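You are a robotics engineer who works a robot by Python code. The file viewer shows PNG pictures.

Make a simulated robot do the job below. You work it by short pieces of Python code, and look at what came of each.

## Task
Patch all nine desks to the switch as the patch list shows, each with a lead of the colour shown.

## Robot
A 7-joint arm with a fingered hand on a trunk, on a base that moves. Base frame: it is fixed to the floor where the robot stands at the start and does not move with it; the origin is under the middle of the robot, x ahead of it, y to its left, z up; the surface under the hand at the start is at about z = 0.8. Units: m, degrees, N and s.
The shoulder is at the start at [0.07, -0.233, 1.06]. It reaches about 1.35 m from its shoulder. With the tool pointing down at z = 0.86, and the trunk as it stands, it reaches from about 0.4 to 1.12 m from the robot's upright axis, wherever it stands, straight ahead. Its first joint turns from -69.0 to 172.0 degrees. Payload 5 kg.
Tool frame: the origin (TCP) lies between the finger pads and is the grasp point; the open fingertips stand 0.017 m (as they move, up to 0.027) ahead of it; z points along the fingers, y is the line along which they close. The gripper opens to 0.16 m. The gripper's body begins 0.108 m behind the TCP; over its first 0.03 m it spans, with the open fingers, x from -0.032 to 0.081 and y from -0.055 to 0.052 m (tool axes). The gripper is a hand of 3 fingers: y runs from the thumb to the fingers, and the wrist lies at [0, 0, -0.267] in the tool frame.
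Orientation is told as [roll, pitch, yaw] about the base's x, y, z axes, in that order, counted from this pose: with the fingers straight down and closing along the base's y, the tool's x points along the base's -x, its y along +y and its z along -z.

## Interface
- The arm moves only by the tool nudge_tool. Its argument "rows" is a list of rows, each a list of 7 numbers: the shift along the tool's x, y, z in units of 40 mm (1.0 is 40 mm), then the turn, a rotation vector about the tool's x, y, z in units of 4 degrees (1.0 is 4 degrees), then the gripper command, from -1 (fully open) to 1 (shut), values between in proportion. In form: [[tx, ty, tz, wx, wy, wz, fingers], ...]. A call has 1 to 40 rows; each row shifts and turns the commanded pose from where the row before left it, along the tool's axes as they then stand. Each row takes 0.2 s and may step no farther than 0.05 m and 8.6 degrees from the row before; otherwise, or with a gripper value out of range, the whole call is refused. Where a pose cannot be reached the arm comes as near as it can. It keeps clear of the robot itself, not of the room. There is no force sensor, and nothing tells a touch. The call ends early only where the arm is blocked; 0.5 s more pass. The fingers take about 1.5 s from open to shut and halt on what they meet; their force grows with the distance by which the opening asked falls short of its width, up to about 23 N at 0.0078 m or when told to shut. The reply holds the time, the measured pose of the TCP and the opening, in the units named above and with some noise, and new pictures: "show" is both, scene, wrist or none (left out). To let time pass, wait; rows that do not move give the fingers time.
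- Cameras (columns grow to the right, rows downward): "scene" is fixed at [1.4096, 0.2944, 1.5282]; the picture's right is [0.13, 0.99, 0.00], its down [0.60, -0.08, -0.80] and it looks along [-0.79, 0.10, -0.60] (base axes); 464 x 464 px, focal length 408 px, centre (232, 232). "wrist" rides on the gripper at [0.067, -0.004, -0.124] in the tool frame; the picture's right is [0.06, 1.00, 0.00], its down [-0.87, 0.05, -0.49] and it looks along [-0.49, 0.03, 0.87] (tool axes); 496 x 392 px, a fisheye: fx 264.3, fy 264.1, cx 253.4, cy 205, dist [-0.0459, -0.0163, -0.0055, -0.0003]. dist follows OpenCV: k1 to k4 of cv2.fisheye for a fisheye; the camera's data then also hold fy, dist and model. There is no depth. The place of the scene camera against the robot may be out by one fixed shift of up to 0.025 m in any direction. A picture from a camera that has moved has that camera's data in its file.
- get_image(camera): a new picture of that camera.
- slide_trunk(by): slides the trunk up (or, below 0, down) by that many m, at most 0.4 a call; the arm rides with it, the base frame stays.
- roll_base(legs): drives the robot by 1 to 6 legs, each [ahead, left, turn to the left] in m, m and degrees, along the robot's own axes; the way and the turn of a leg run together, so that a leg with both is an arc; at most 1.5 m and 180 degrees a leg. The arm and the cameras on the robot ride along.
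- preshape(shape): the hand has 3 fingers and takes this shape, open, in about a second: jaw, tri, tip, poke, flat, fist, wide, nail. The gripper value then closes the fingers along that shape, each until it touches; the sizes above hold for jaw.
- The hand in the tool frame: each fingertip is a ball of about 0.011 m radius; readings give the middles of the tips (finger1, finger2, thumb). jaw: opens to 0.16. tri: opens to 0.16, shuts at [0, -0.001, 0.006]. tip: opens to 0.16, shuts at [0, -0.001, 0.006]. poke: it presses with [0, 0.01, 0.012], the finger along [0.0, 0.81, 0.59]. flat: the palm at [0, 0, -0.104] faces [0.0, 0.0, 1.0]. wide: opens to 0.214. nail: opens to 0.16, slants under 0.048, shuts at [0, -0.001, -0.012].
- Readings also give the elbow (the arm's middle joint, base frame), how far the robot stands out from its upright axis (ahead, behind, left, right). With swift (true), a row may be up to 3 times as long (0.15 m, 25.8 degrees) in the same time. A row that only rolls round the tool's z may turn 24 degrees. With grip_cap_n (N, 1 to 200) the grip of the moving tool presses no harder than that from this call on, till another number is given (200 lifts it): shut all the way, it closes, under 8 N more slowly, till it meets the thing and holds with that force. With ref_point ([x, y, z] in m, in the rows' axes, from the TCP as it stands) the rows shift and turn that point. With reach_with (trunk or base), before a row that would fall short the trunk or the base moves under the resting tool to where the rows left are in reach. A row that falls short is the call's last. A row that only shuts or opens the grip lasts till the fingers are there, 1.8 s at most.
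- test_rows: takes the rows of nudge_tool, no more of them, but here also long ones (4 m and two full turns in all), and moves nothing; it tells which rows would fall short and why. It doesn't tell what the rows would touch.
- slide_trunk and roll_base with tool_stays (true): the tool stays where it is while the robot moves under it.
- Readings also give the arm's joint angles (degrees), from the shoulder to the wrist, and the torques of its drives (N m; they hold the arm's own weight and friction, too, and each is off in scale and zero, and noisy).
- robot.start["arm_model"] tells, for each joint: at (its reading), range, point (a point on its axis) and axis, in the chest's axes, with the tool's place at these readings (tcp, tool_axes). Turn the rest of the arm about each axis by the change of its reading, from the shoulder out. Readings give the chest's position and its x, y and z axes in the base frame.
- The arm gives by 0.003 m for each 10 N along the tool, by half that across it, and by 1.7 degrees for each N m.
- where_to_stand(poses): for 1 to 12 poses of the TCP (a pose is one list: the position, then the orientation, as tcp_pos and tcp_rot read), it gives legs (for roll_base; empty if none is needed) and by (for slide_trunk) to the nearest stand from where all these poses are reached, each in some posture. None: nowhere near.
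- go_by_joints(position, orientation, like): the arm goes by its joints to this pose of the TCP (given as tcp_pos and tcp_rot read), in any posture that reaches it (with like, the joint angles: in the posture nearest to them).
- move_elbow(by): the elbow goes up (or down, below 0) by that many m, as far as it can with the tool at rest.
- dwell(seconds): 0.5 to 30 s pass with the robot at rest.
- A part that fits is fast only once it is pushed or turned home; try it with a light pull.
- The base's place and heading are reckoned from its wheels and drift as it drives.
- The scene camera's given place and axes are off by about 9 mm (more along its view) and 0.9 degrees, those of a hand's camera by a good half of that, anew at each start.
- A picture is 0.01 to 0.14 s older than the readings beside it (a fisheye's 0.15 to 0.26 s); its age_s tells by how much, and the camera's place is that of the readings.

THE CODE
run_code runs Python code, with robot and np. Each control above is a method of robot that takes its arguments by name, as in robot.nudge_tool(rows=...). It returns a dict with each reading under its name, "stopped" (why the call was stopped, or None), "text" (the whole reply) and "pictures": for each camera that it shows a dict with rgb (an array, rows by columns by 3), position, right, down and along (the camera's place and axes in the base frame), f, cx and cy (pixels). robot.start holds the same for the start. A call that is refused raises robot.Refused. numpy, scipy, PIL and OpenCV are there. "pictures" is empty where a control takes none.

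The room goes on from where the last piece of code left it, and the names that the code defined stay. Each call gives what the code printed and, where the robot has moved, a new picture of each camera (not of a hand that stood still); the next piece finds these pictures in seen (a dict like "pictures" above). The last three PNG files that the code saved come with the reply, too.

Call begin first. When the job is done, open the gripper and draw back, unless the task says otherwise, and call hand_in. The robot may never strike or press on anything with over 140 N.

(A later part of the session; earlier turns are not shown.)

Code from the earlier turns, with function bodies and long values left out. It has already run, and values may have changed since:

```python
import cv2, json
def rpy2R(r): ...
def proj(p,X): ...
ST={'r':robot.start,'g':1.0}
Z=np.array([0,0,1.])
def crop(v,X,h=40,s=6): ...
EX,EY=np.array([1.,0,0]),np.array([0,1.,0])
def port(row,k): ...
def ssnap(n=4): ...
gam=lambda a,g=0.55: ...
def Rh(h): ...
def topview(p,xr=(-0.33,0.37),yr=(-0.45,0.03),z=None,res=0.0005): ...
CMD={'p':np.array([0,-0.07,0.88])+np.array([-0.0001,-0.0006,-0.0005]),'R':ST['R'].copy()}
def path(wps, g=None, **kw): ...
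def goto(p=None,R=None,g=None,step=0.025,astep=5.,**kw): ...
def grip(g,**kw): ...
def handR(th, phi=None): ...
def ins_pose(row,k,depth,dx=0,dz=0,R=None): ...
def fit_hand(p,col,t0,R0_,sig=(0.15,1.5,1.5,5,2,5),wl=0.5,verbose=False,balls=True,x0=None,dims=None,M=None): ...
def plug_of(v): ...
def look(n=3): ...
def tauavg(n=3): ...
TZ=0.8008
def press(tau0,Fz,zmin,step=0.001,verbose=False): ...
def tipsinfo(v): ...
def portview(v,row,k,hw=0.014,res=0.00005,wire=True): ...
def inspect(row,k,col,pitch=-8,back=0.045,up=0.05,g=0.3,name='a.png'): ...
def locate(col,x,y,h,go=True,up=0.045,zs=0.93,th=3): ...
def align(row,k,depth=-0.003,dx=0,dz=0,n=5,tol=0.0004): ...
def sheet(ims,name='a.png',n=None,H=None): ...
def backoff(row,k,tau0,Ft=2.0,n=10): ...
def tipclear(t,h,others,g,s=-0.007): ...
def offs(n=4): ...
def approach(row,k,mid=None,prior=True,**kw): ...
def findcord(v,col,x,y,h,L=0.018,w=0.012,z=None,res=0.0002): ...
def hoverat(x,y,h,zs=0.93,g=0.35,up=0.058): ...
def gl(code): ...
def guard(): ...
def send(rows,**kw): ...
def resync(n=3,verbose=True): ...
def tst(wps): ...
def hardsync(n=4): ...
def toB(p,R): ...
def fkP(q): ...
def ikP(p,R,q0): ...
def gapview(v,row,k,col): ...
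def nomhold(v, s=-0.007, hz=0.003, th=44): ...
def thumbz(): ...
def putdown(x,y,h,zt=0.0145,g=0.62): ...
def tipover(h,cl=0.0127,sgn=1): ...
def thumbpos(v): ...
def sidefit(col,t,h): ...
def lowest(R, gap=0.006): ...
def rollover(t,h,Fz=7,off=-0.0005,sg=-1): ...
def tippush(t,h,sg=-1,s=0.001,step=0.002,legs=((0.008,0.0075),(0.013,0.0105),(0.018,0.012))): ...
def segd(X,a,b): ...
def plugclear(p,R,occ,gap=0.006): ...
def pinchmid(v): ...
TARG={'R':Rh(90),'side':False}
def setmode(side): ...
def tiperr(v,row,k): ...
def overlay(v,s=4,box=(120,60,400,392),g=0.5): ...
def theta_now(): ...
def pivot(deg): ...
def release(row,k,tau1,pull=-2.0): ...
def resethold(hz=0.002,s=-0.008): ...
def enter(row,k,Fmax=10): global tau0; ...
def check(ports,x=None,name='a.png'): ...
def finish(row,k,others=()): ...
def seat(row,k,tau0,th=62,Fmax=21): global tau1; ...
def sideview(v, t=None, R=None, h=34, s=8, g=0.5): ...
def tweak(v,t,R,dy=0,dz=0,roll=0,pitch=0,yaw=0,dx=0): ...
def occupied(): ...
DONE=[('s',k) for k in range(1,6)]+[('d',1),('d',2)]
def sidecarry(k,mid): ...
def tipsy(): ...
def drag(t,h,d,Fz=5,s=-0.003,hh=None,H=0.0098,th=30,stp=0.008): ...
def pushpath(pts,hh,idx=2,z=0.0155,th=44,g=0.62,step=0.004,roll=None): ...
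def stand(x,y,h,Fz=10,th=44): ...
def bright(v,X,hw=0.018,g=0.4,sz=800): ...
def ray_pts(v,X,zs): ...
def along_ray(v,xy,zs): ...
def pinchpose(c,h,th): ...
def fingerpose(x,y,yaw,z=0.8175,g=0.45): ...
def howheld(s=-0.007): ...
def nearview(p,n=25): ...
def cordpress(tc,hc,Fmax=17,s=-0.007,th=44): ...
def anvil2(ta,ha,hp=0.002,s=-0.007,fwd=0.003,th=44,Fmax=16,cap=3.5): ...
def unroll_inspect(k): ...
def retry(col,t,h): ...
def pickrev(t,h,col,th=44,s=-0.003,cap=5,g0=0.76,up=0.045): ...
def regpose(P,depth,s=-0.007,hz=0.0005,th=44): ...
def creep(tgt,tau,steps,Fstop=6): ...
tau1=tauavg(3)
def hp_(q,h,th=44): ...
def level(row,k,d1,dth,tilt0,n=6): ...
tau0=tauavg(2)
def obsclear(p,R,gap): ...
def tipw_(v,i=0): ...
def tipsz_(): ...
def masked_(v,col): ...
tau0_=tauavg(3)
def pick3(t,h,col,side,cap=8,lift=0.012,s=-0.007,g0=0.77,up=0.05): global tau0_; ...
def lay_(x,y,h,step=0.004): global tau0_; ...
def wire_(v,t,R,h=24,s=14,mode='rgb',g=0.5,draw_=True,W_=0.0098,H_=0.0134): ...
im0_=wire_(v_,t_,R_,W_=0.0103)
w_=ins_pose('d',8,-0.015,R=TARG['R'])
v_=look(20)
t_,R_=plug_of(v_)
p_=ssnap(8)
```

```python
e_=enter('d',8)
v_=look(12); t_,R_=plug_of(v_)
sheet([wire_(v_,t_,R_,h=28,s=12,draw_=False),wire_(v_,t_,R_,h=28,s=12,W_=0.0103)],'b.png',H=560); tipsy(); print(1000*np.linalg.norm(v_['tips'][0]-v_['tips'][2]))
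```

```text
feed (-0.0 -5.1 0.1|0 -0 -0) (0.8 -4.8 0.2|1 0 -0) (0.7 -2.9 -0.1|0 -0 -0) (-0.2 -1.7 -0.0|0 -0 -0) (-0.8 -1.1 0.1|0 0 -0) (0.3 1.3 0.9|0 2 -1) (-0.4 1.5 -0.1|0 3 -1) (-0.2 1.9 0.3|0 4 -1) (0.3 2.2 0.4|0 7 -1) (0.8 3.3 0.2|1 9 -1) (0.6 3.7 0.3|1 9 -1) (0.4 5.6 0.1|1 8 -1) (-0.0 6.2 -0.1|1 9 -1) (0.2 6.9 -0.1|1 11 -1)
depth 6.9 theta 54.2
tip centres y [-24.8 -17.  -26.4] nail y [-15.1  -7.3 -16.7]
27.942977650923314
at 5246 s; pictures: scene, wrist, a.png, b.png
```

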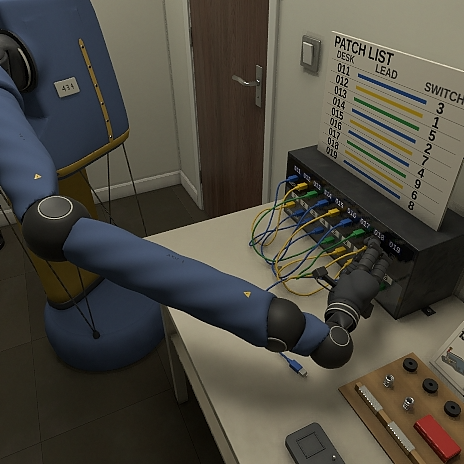

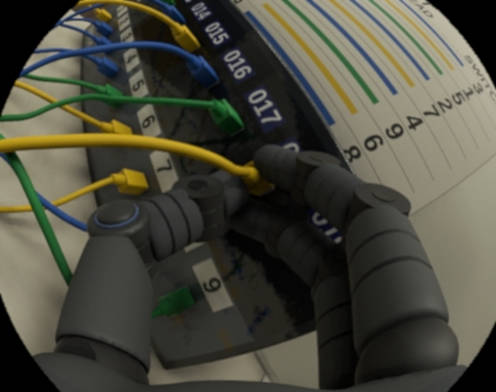

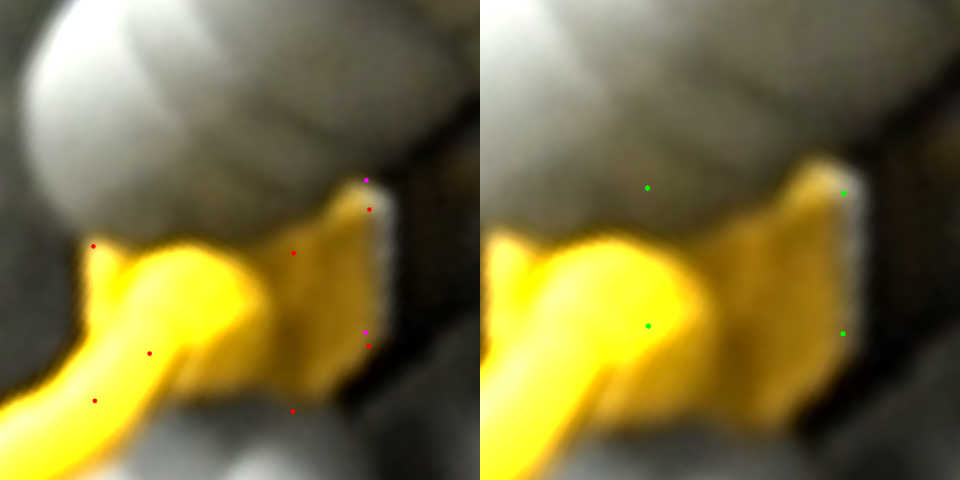

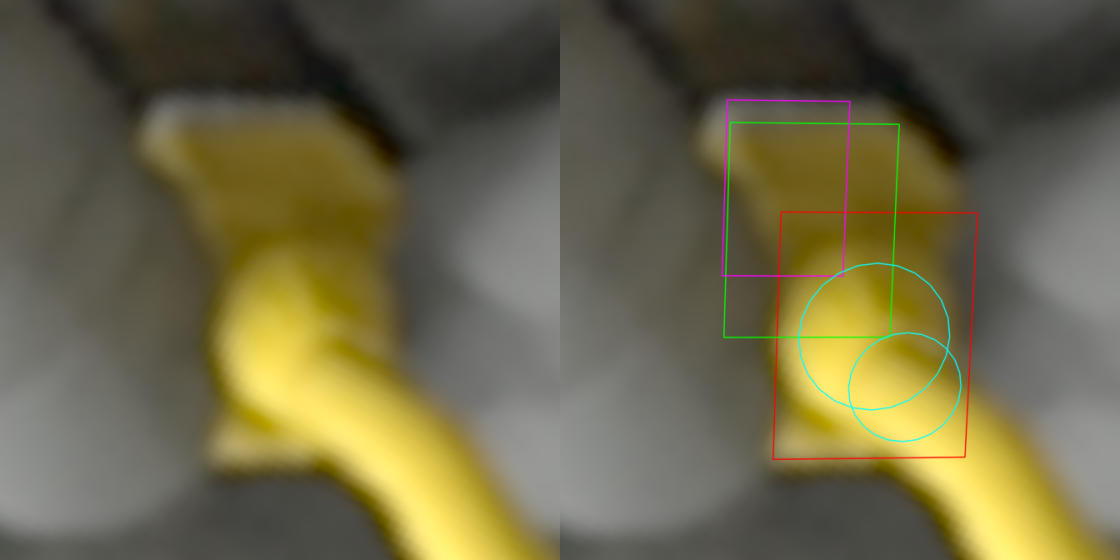

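```python
e_=seat('d',8,tau0,th=68)
v_=look(12); t_,R_=plug_of(v_)
sheet([wire_(v_,t_,R_,h=28,s=12,draw_=False),wire_(v_,t_,R_,h=28,s=12,W_=0.0103)],'b.png',H=560); tipsy(); print(1000*np.linalg.norm(v_['tips'][0]-v_['tips'][2]))
```

```text
backoff F [ 0.2  0.2 -0.3]
centred 4 [0.3 5.8 0.3]
feed (0.3 5.8 0.3|-0 0 -0) (-0.2 6.1 0.4|-1 2 0) (-0.5 6.4 0.5|-1 5 -0) (-0.2 6.8 0.1|0 8 -1) (0.2 7.2 0.2|1 10 -1) (0.2 7.7 0.4|0 12 -0) (-0.1 8.6 0.3|0 13 -0) (-0.4 10.9 0.1|-0 11 -1) (-0.4 12.5 0.4|-1 10 1) (-0.4 12.7 0.2|-0 12 -0) (-0.1 13.0 0.4|1 15 1) (0.2 13.4 0.5|3 18 1) (0.1 13.7 0.4|2 22 -1)
tip centres y [-17.6 -13.4 -18.9] nail y [-6.5 -2.3 -7.8]
26.046304920276114
at 5272 s; pictures: scene, wrist, b.png
```

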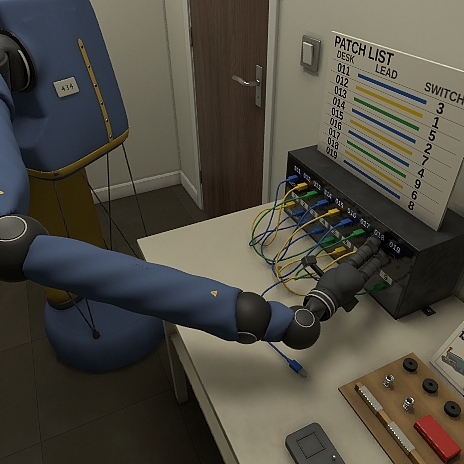

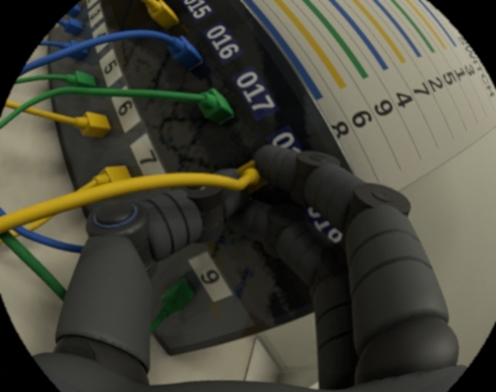

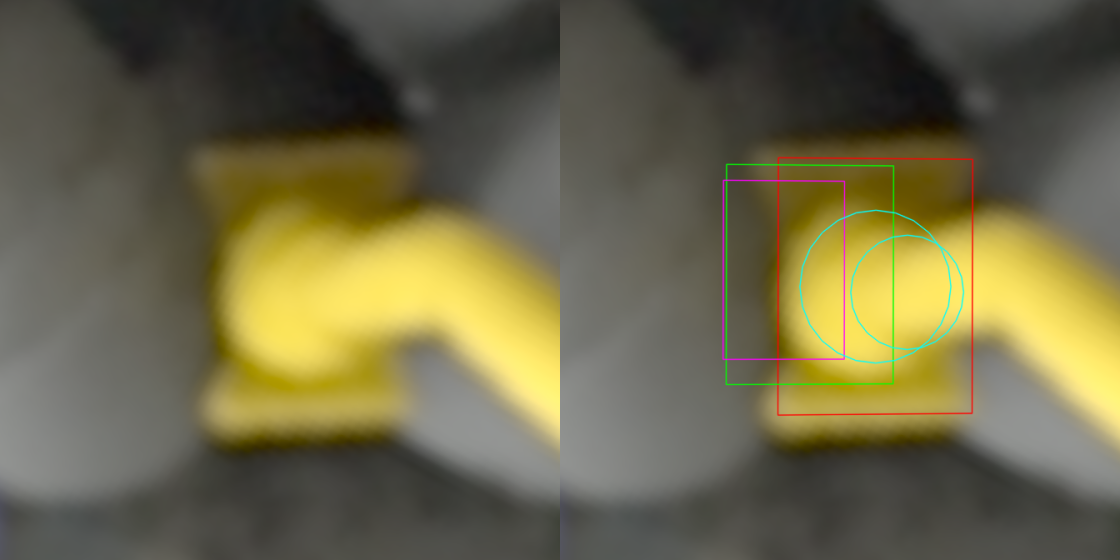

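```python
release('d',8,tau1,pull=-3)
a_=CMD['p'].copy(); a_[2]=1.01; a_[1]=min(a_[1],-0.12); a_[0]+=0.02
tst([(a_,CMD['R']),(a_+np.array([0,0,0.02]),Rh(90)@handR(40))])
v_=look(6); sheet([gam(v_['rgb'])],H=600)
```

```text
pull (0.0 13.8 0.3|2 23 -1) (0.1 13.6 0.3|2 16 -1) (0.1 13.2 0.3|1 10 -0) (-0.1 12.8 0.4|-1 3 2) (0.1 12.4 0.8|0 -1 2) (0.1 12.0 0.7|-1 -4 2)
15 every row is in reach
fingertips at the last pose, as now bent (base frame): [[0.84, 0.588, 1.023], [0.845, 0.613, 1.04], [0.882, 0.6, 1.02]]
at 5290 s; pictures: scene, wrist, a.png
```

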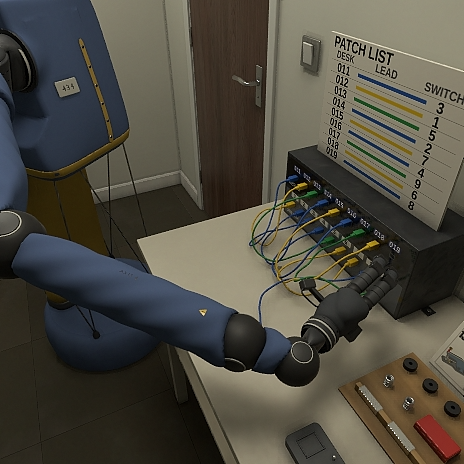

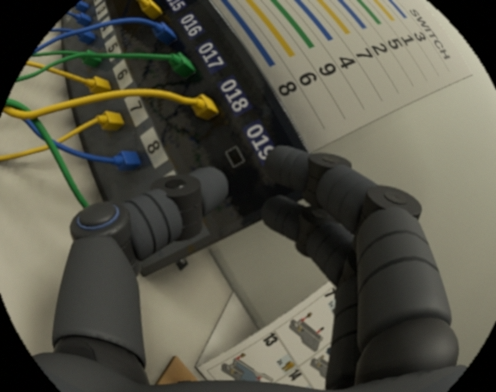

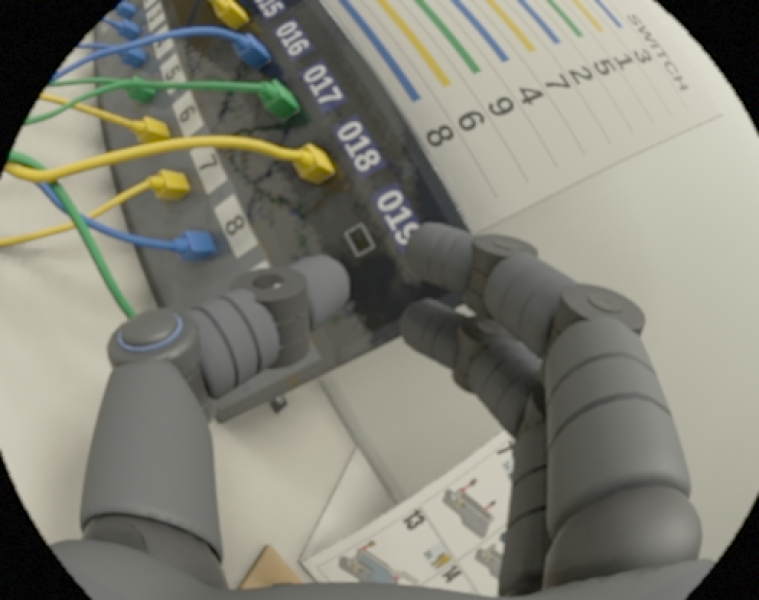

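```python
side_=TARG['side']; setmode(False)
path([(a_,CMD['R'],0.015,3),(a_+np.array([0,0,0.02]),Rh(90)@handR(40),0.015,4)])
resync()
tst([(port('d',8)+[0,-0.045,0.05],rpy2R([0,-8,90]))])
print(ST['r']['text'])
```

```text
resync [ 0.2  1.2 -0.3] [ 0.06 -0.    0.14]
6 every row is in reach
fingertips at the last pose, as now bent (base frame): [[0.733, 0.615, 0.987], [0.723, 0.644, 0.99], [0.767, 0.643, 0.99]]
time: 5298.5
tcp_pos: [0.8622, 0.5963, 1.03]
tcp_rot: [21.7, -34.6, 77.6]
finger_gap: 0.0181
shape: jaw
fingertips: [[0.015, 0.0202, 0.0065], [-0.0154, 0.0196, 0.0065], [-0.0001, -0.0214, 0.0048]]
joint angles: [118.7, 35.1, -139.6, 72.4, -17.3, 37.0, 34.3]
joint torques: [56.56, -10.14, 15.31, -8.72, 2.4, 0.16, -0.1]
elbow: [0.7666, -0.0244, 1.4216]
trunk travel left (down, up): [-0.611, 0.329]
robot x, y, heading: [0.0439, -0.145, 56.4]
stands out: [1.105, 0.28, 0.28, 0.641]
chest position: [0.0526, -0.1397, 1.2205]
chest axes: [[0.5538, 0.8326, -0.0053], [-0.8326, 0.5539, 0.0044], [0.0066, 0.002, 1.0]]
at 5298 s; pictures: scene, wrist
```

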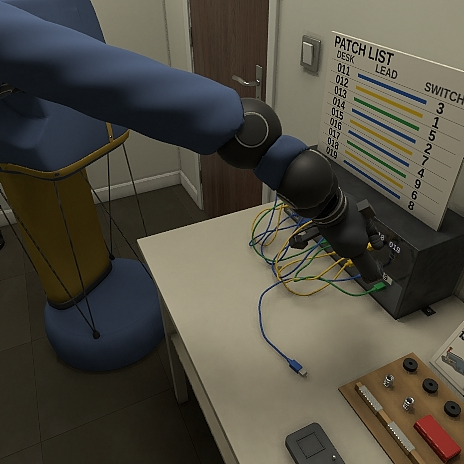

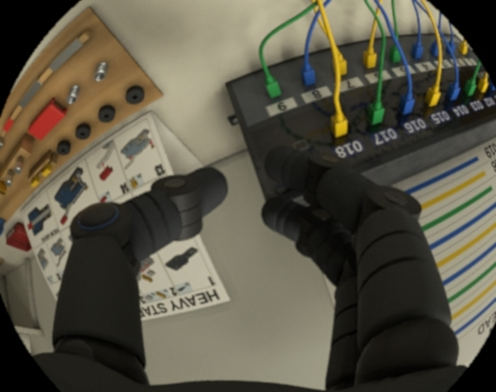

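```python
v_,gap_,im_=inspect('d',8,'Y')
DONE.append(('d',8)); print(DONE)
```

```text
hand fit [ 0.64 -0.02  0.01 -0.66 -0.03  0.39 -0.76 -0.  ] rms 0.17 tip shift [0.64 0.14 0.02]
d 8 nf 2 gap mm 0.4
[('s', 1), ('s', 2), ('s', 3), ('s', 4), ('s', 5), ('d', 1), ('d', 2), ('d', 3), ('d', 4), ('s', 6), ('d', 5), ('s', 7), ('d', 6), ('s', 8), ('s', 9), ('d', 7), ('d', 8)]
at 5302 s; pictures: scene, wrist, a.png
```

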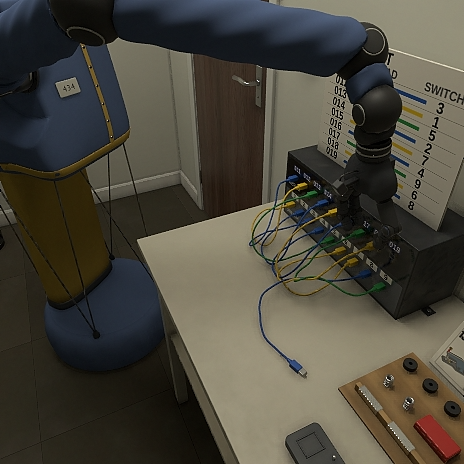

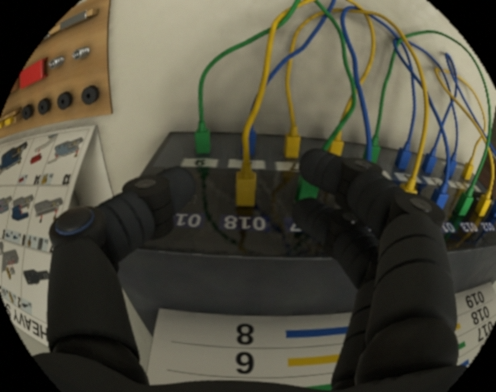

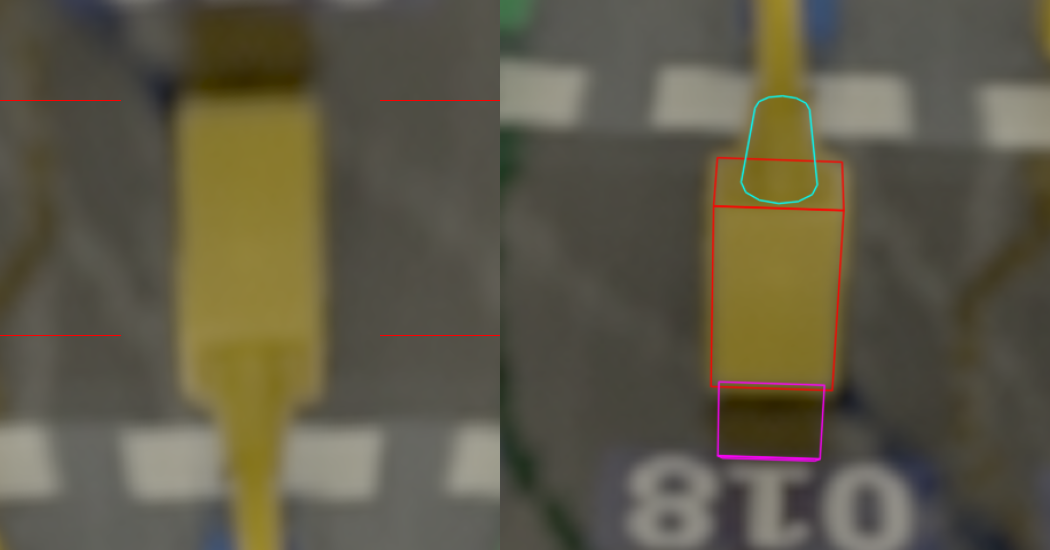

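```python
path([(np.array([0.138,-0.12,1.03]),rpy2R([0,-8,90]),0.015,4),(np.array([0.14,-0.26,1.0]),rpy2R([0,-5,90]),0.02,4)],g=0.0)
v_=look(8); p_=ssnap(6)
ims_=[gam(v_['rgb']),gam(crop(p_,np.array([0.1,-0.15,0.83]),65,5))]
path([(np.array([0.29,-0.27,0.93]),Rh(20)@handR(5,8),0.02,4)],g=0.2)
v2_=look(8)
sheet(ims_+[gam(v2_['rgb']),gam(topview(v2_,xr=(0.2,0.44),yr=(-0.40,-0.16),z=TZ+0.014,res=0.0003))],H=700)
```

```text
at 5311 s; pictures: scene, wrist, a.png
```

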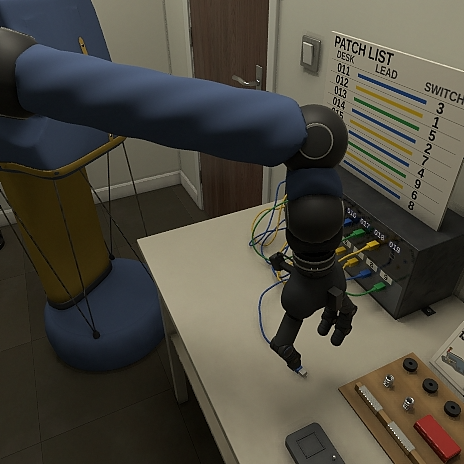

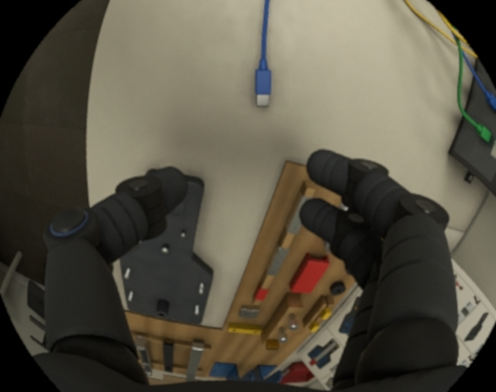

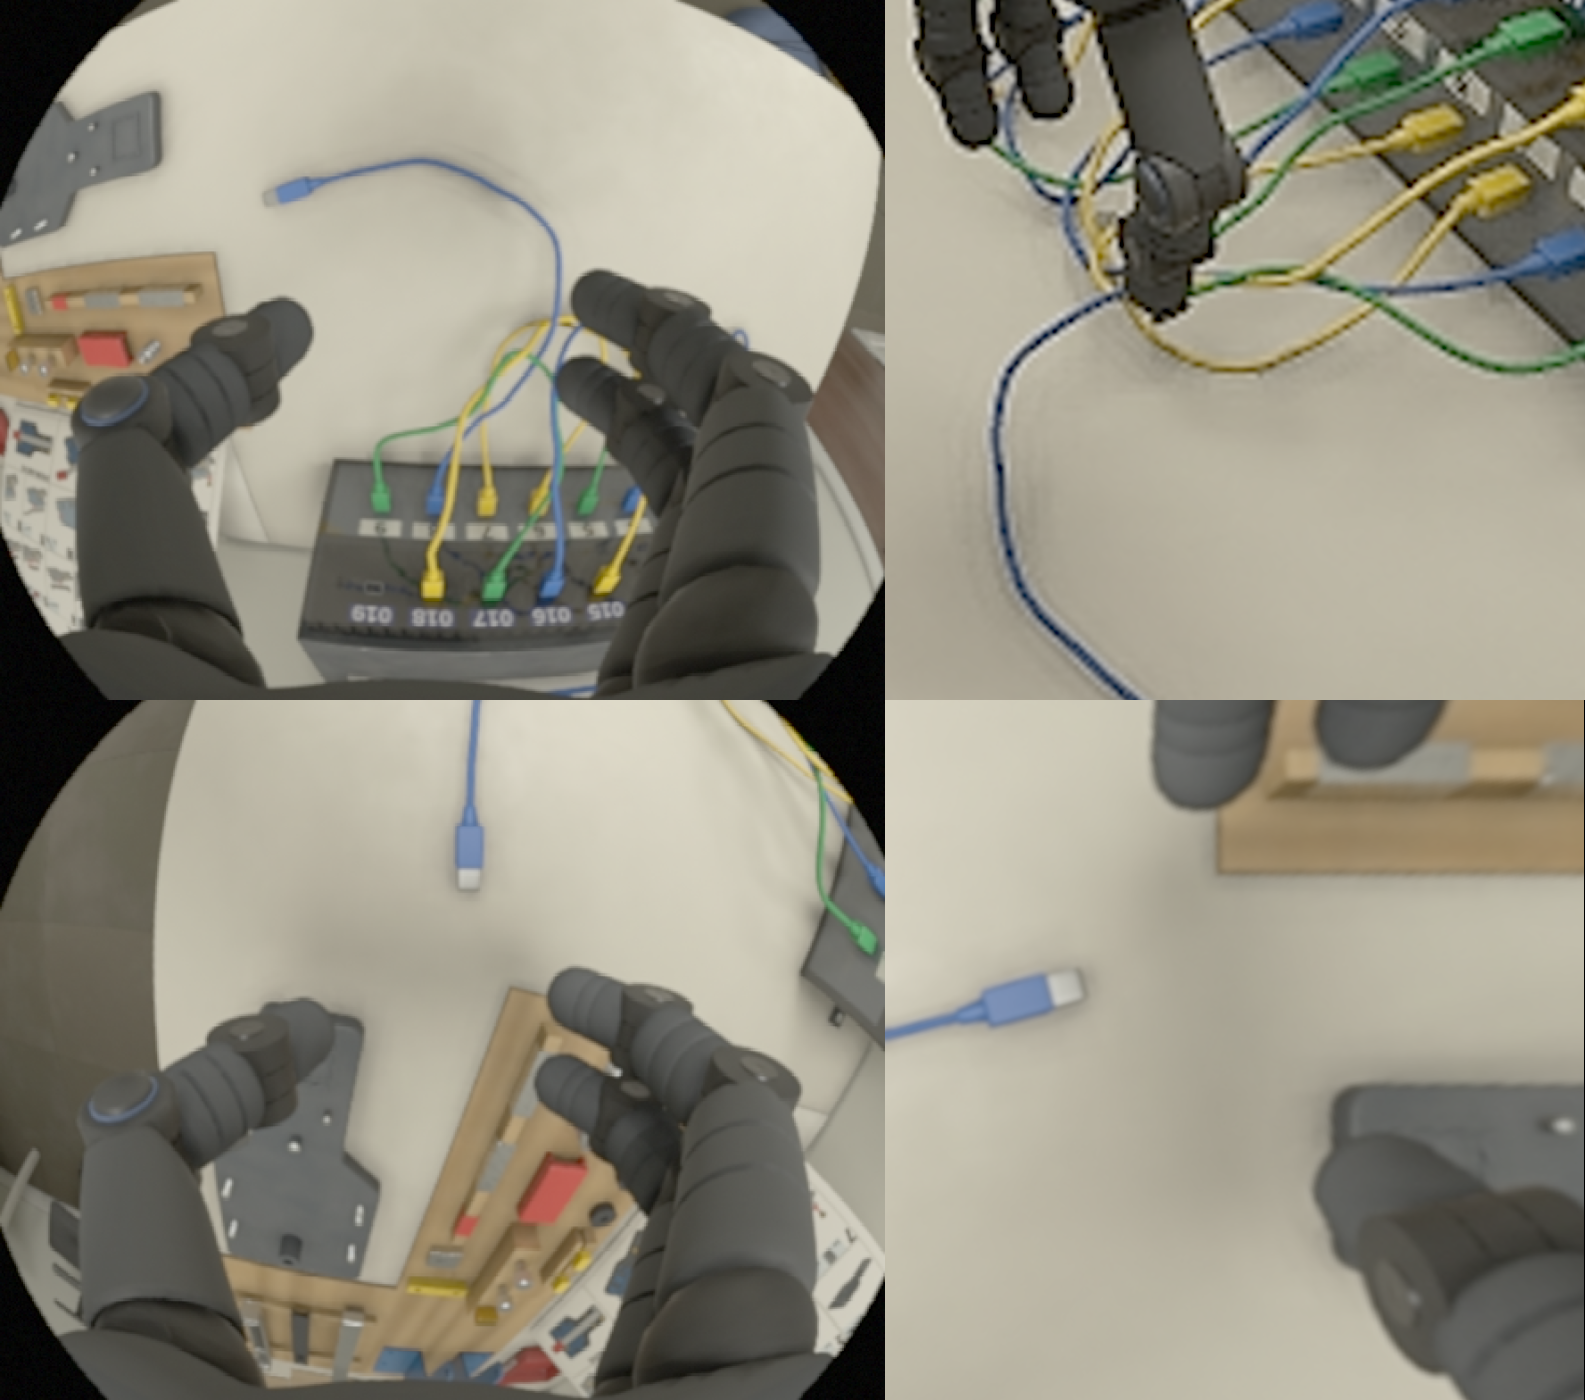

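```python
cP_=np.array([0.3605,-0.2955,TZ+0.013])
w1_=(np.array([0.362,-0.297,0.885]),Rh(-45)@handR(5,8)); w2_=hp_(cP_+Z*0.03,-45); w3_=hp_(cP_+Z*0.005,-45)
tst([w1_]); tst([w1_,w2_,w3_]); print(obsclear(*w3_,0.012))
```

```text
9 every row is in reach
fingertips at the last pose, as now bent (base frame): [[1.053, 0.514, 0.881], [1.078, 0.497, 0.882], [1.017, 0.433, 0.879]]
16 every row is in reach
fingertips at the last pose, as now bent (base frame): [[1.065, 0.506, 0.828], [1.078, 0.485, 0.846], [1.014, 0.436, 0.81]]
(np.float64(58.6), 'cam', 'block')
at 5311 s; pictures: scene, wrist
```

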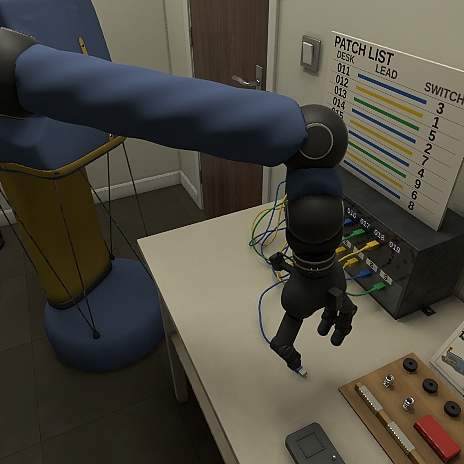

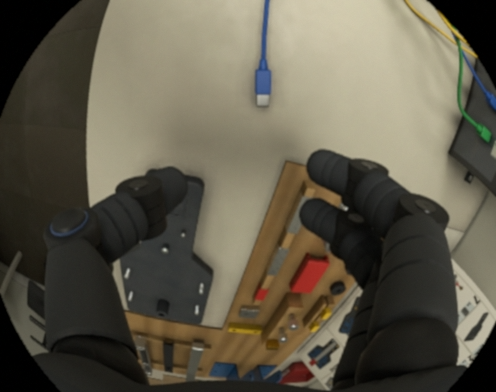

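```python
goto(w1_[0]+np.array([0.008,-0.008,0]),w1_[1],g=0.2,step=0.015,astep=4)
vA_=look(10)
goto(w2_[0]+Z*0.008,w2_[1],g=0.6,step=0.012,astep=3); resync(2)
vB_=look(10)
def tv_(v,z): 
    im=np.ascontiguousarray(gam(topview(v,xr=(0.335,0.405),yr=(-0.34,-0.27),z=TZ+z,res=0.0001)).astype(np.uint8))
    for i in range(0,701,100): cv2.line(im,(i,0),(i,15),(255,0,0),1); cv2.line(im,(0,i),(15,i),(255,0,0),1)
    return im
sheet([tv_(vA_,0.013),tv_(vB_,0.013),gam(vB_['rgb'])],H=700)
print(vA_['position'],vB_['position'])
```

```text
resync [1.8 0.1 2.7] [0.23 0.06 0.18]
[ 0.3272 -0.2486  1.0061] [ 0.2866 -0.1927  0.9138]
at 5321 s; pictures: scene, wrist, a.png
```

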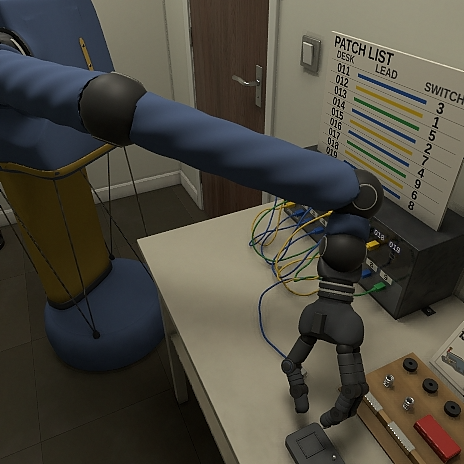

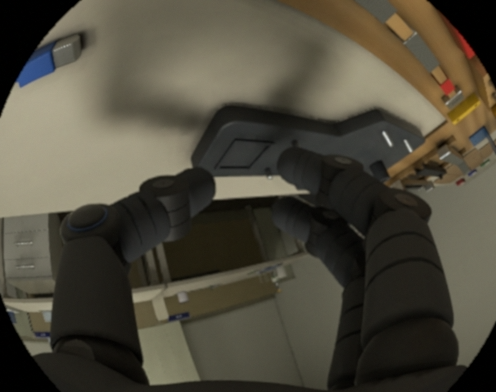

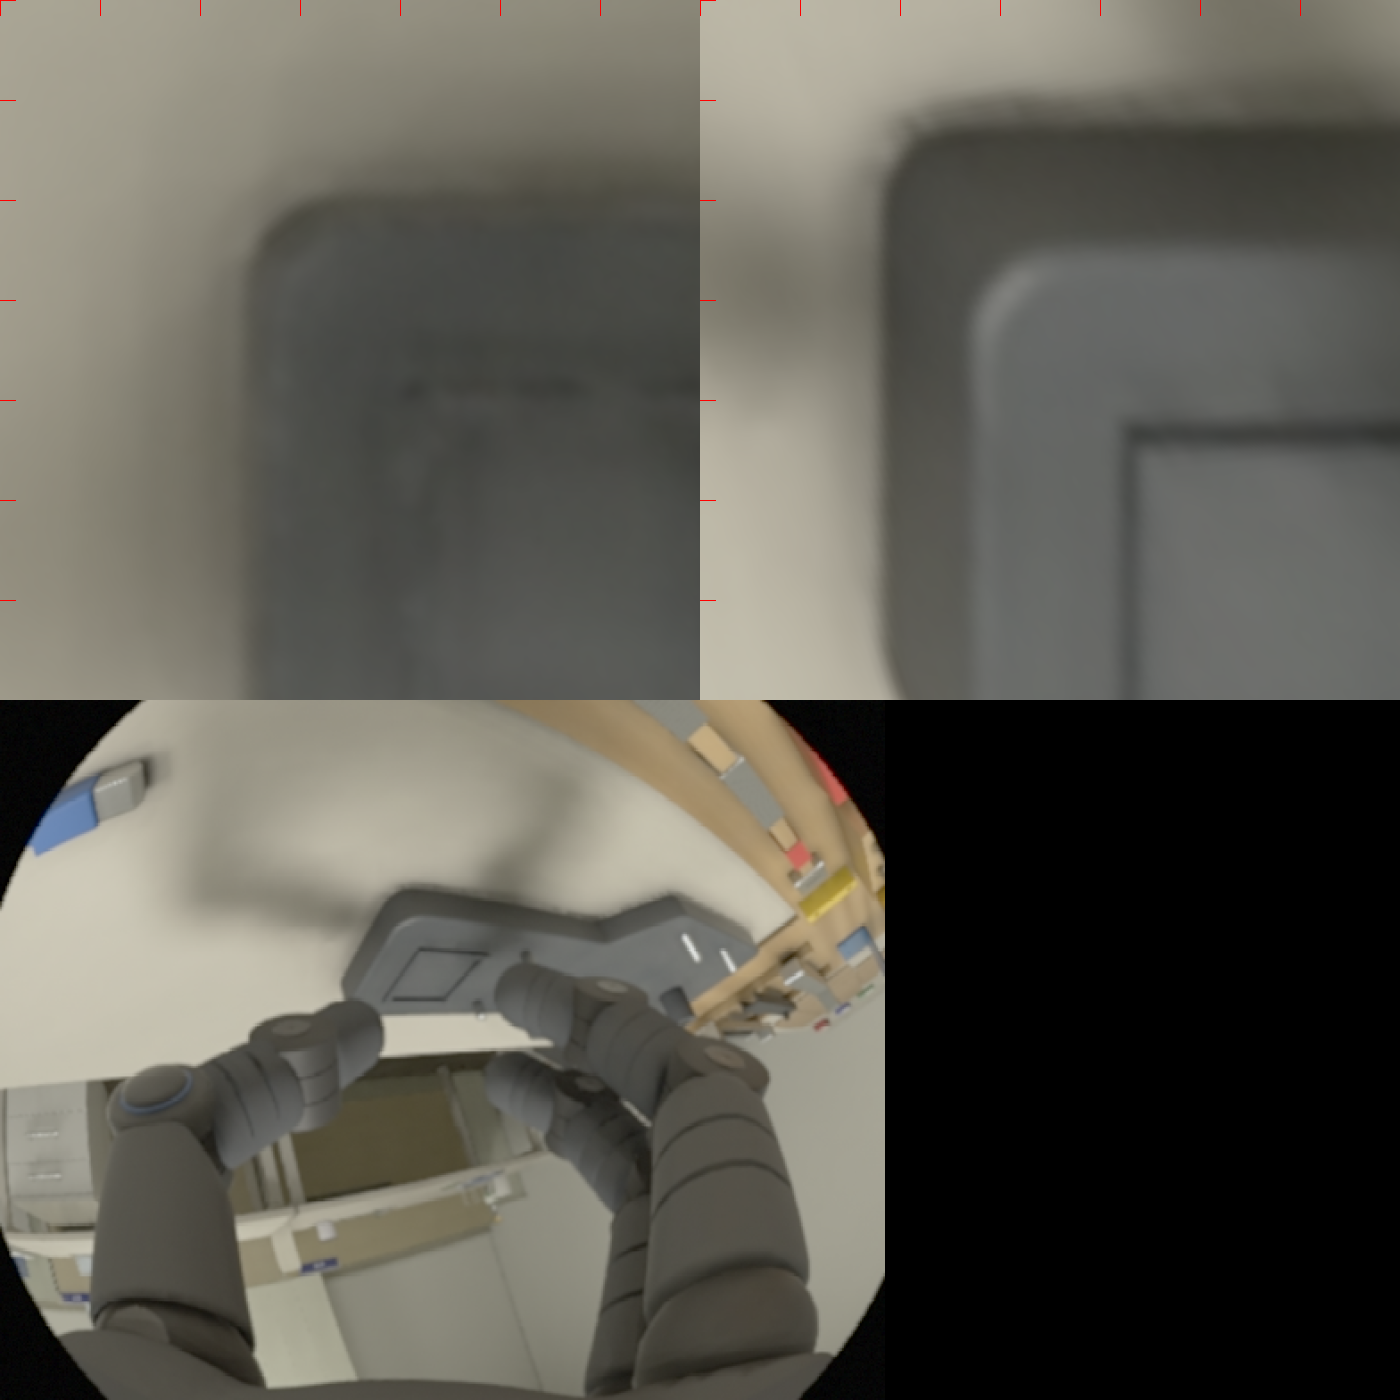

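```python
goto(CMD['p']+Z*0.04,step=0.012)
tB_,hB_,v_,imB_=locate('B',0.247,-0.258,18,zs=0.90)
v_,ims_=pick3(tB_,hB_,'B',False,cap=6,lift=0.008)
sheet([imB_]+ims_,H=450)
```

```text
plug B [ 0.245  -0.2612  0.8057] h 14.9 rms 0.033 rp [0. 0.]
resync [ 0.2  1.3 -2.8] [-0.12  0.15 -0.32]
hand fit [-0.04 -0.52  0.96  0.24 -0.14  0.72  2.59 -1.64] rms 0.35 tip shift [-0.04 -0.21  1.02]
tips z [17.3 37.2 14.3] dist 43.3 F [ 0.9  1.8 -5.3] nf 0
tips z [15.5 33.8 13.9] dist 39.3 F [-1.8  1.1 -9.6] nf 0
tips z [12.  30.2 14.3] dist 31.2 F [  0.9   3.4 -12.3] nf 0
tips z [11.7 29.  14.3] dist 31.0 F [  0.6   3.1 -11.9] nf 0
tips z [20.9 37.8 21.5] dist 32.4 F [ 0.4  0.  -0.7] nf 0
at 5358 s; pictures: scene, wrist, a.png
```

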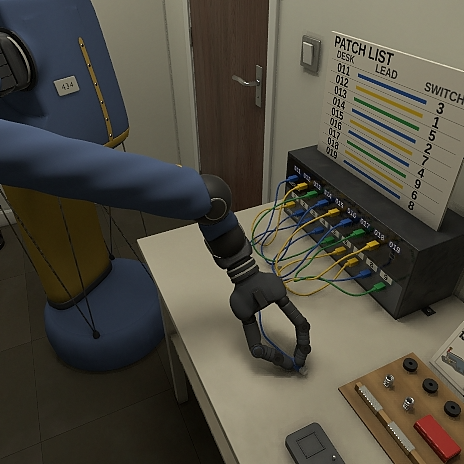

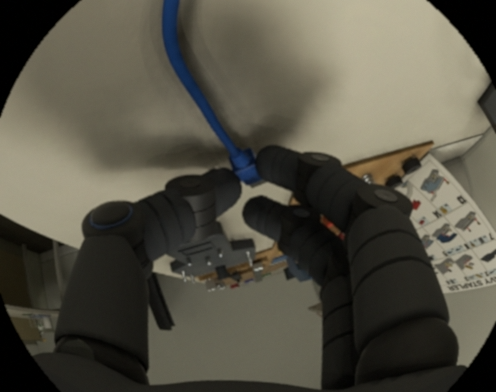

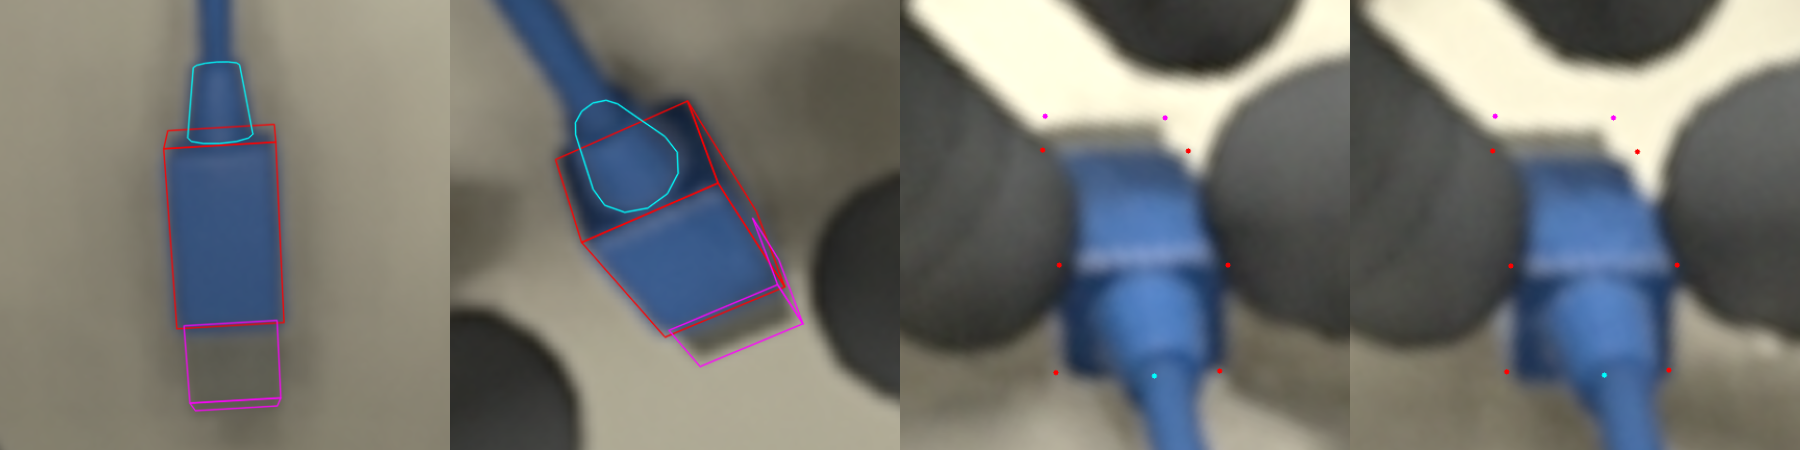

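```python
def hpm_(q,h):
    m=(np.array(ST['r']['fingertips'][0])+np.array(ST['r']['fingertips'][2]))/2
    R=Rh(h)@handR(44); return np.array(q)-R@m,R
def tipd_(v): return 1000*np.linalg.norm(v['tips'][0]-v['tips'][2])
ims_=[]; resync(2)
for x_,y_,z_,h_ in [(0.275,-0.268,0.022,-10),(0.305,-0.268,0.022,-30),(0.322,-0.268,0.026,-42)]:
    goto(*hpm_([x_,y_,TZ+z_],h_),step=0.003,astep=1.3); v_=look(5); print(np.round(pinchmid(v_),4),tipd_(v_))
    ims_.append(sideview(v_,*nomhold(v_,s=-0.007,hz=0.008)))
    if tipd_(v_)<28: break
p_=ssnap(4)
sheet(ims_+[gam(crop(p_,np.array([0.17,-0.18,0.83]),75,4))],H=480)
```

```text
resync [-1.  -1.3  1.9] [ 0.06 -0.23  0.14]
[ 0.2759 -0.2663  0.8238] 30.867134625682375
[ 0.3059 -0.2674  0.8229] 30.867134625682375
[ 0.3219 -0.2672  0.8269] 30.867134625682375
at 5372 s; pictures: scene, wrist, a.png
```

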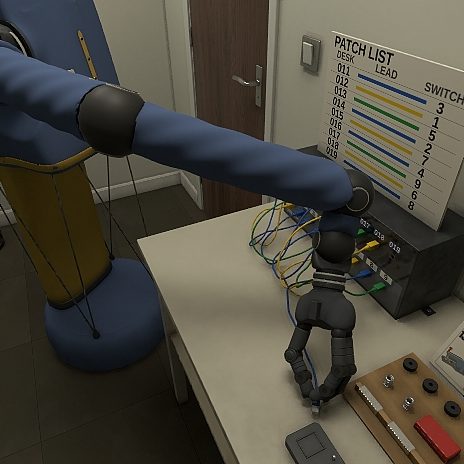

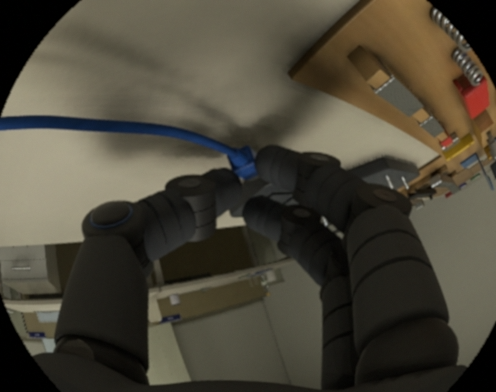

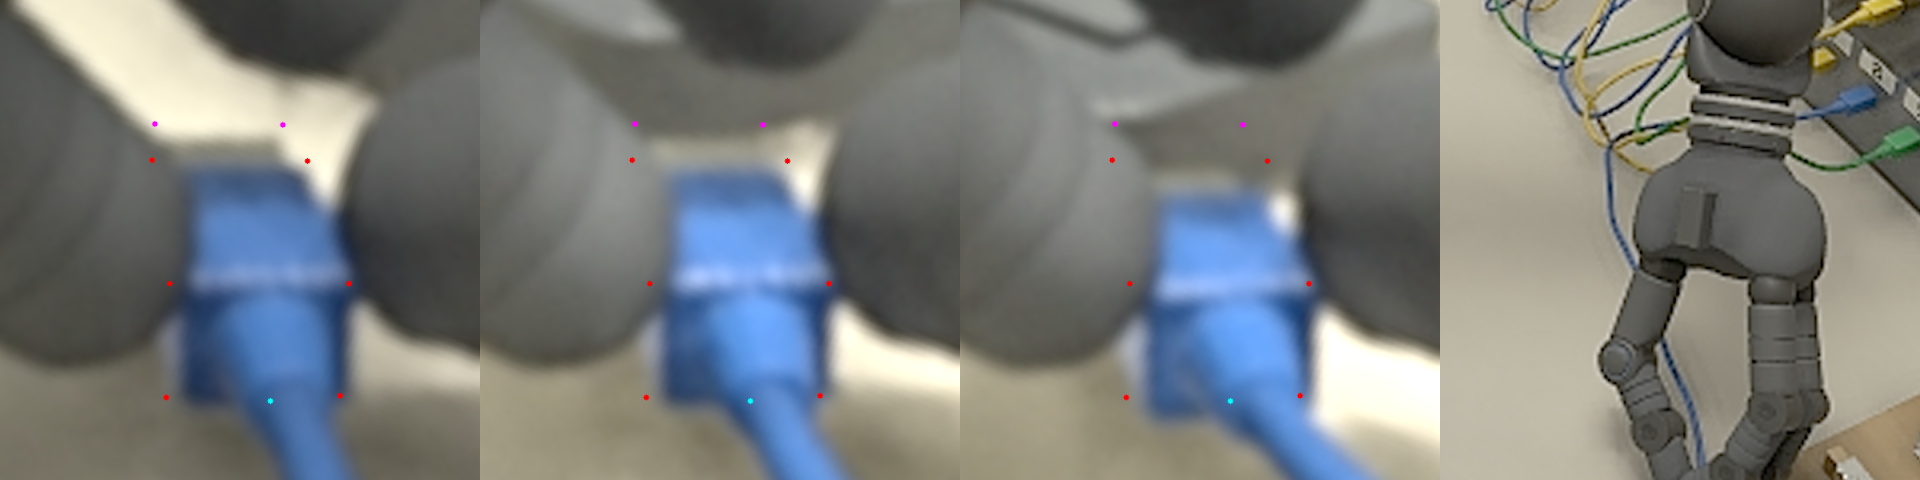

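```python
goto(*hpm_([0.315,-0.262,TZ+0.022],-25),step=0.003,astep=1.3); resync(2)
def reseat_(Fp=11,cap=6):
    global tau0_
    tau0_=tauavg(3); z0=CMD['p'][2]
    F=press(tau0_,4,z0-0.016); grip(1,grip_cap_n=4); F=press(tau0_,Fp,z0-0.02); grip(1,grip_cap_n=cap); return tipsz_()
v_=reseat_(); p_=ssnap(6)
sheet([sideview(v_,*nomhold(v_,s=-0.007,hz=0.008)),gam(crop(p_,np.array([0.12,-0.16,0.83]),60,5))],H=600)
```

```text
resync [ 0.6  1.2 -0. ] [-0.12 -0.02 -0.25]
tips z [12.  30.3 19.9] dist 19.6 F [ -0.5   1.4 -11.6] nf 0
at 5400 s; pictures: scene, wrist, a.png
```

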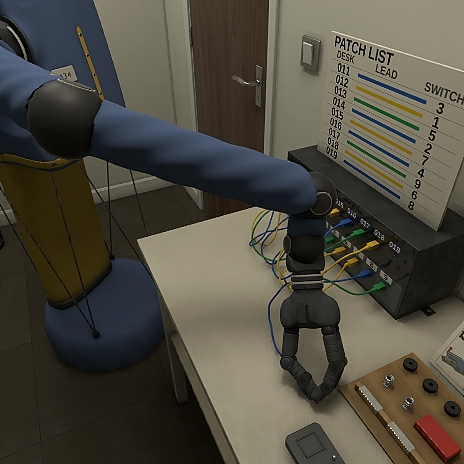

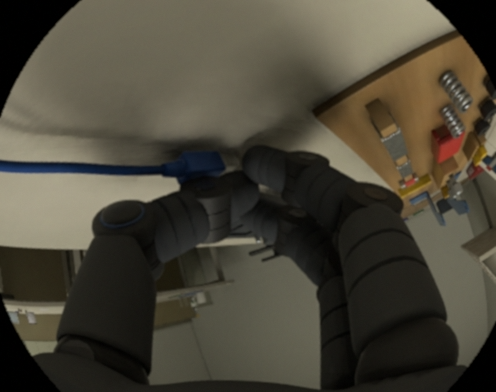

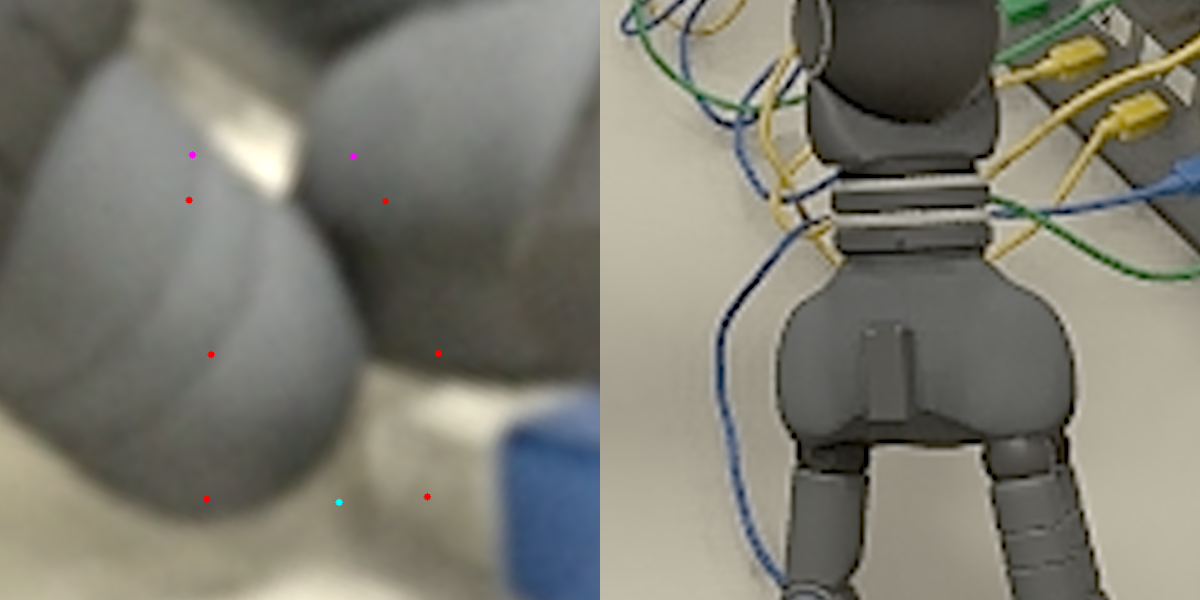

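```python
goto(CMD['p']+Z*0.02,step=0.004); grip(0.4)
goto(np.array([0.20,-0.25,0.97]),Rh(30)@handR(5,8),g=0.0,step=0.015,astep=4)
resync(2)
v_=look(8)
path([(np.array([0.10,-0.13,1.03]),rpy2R([0,0,80]),0.02,4)])
v2_=look(8)
sheet([gam(v_['rgb']),gam(v2_['rgb'])],H=760)
```

```text
resync [-2.8  1.   1.9] [ 0.09 -0.15  0.01]
at 5413 s; pictures: scene, wrist, a.png
```

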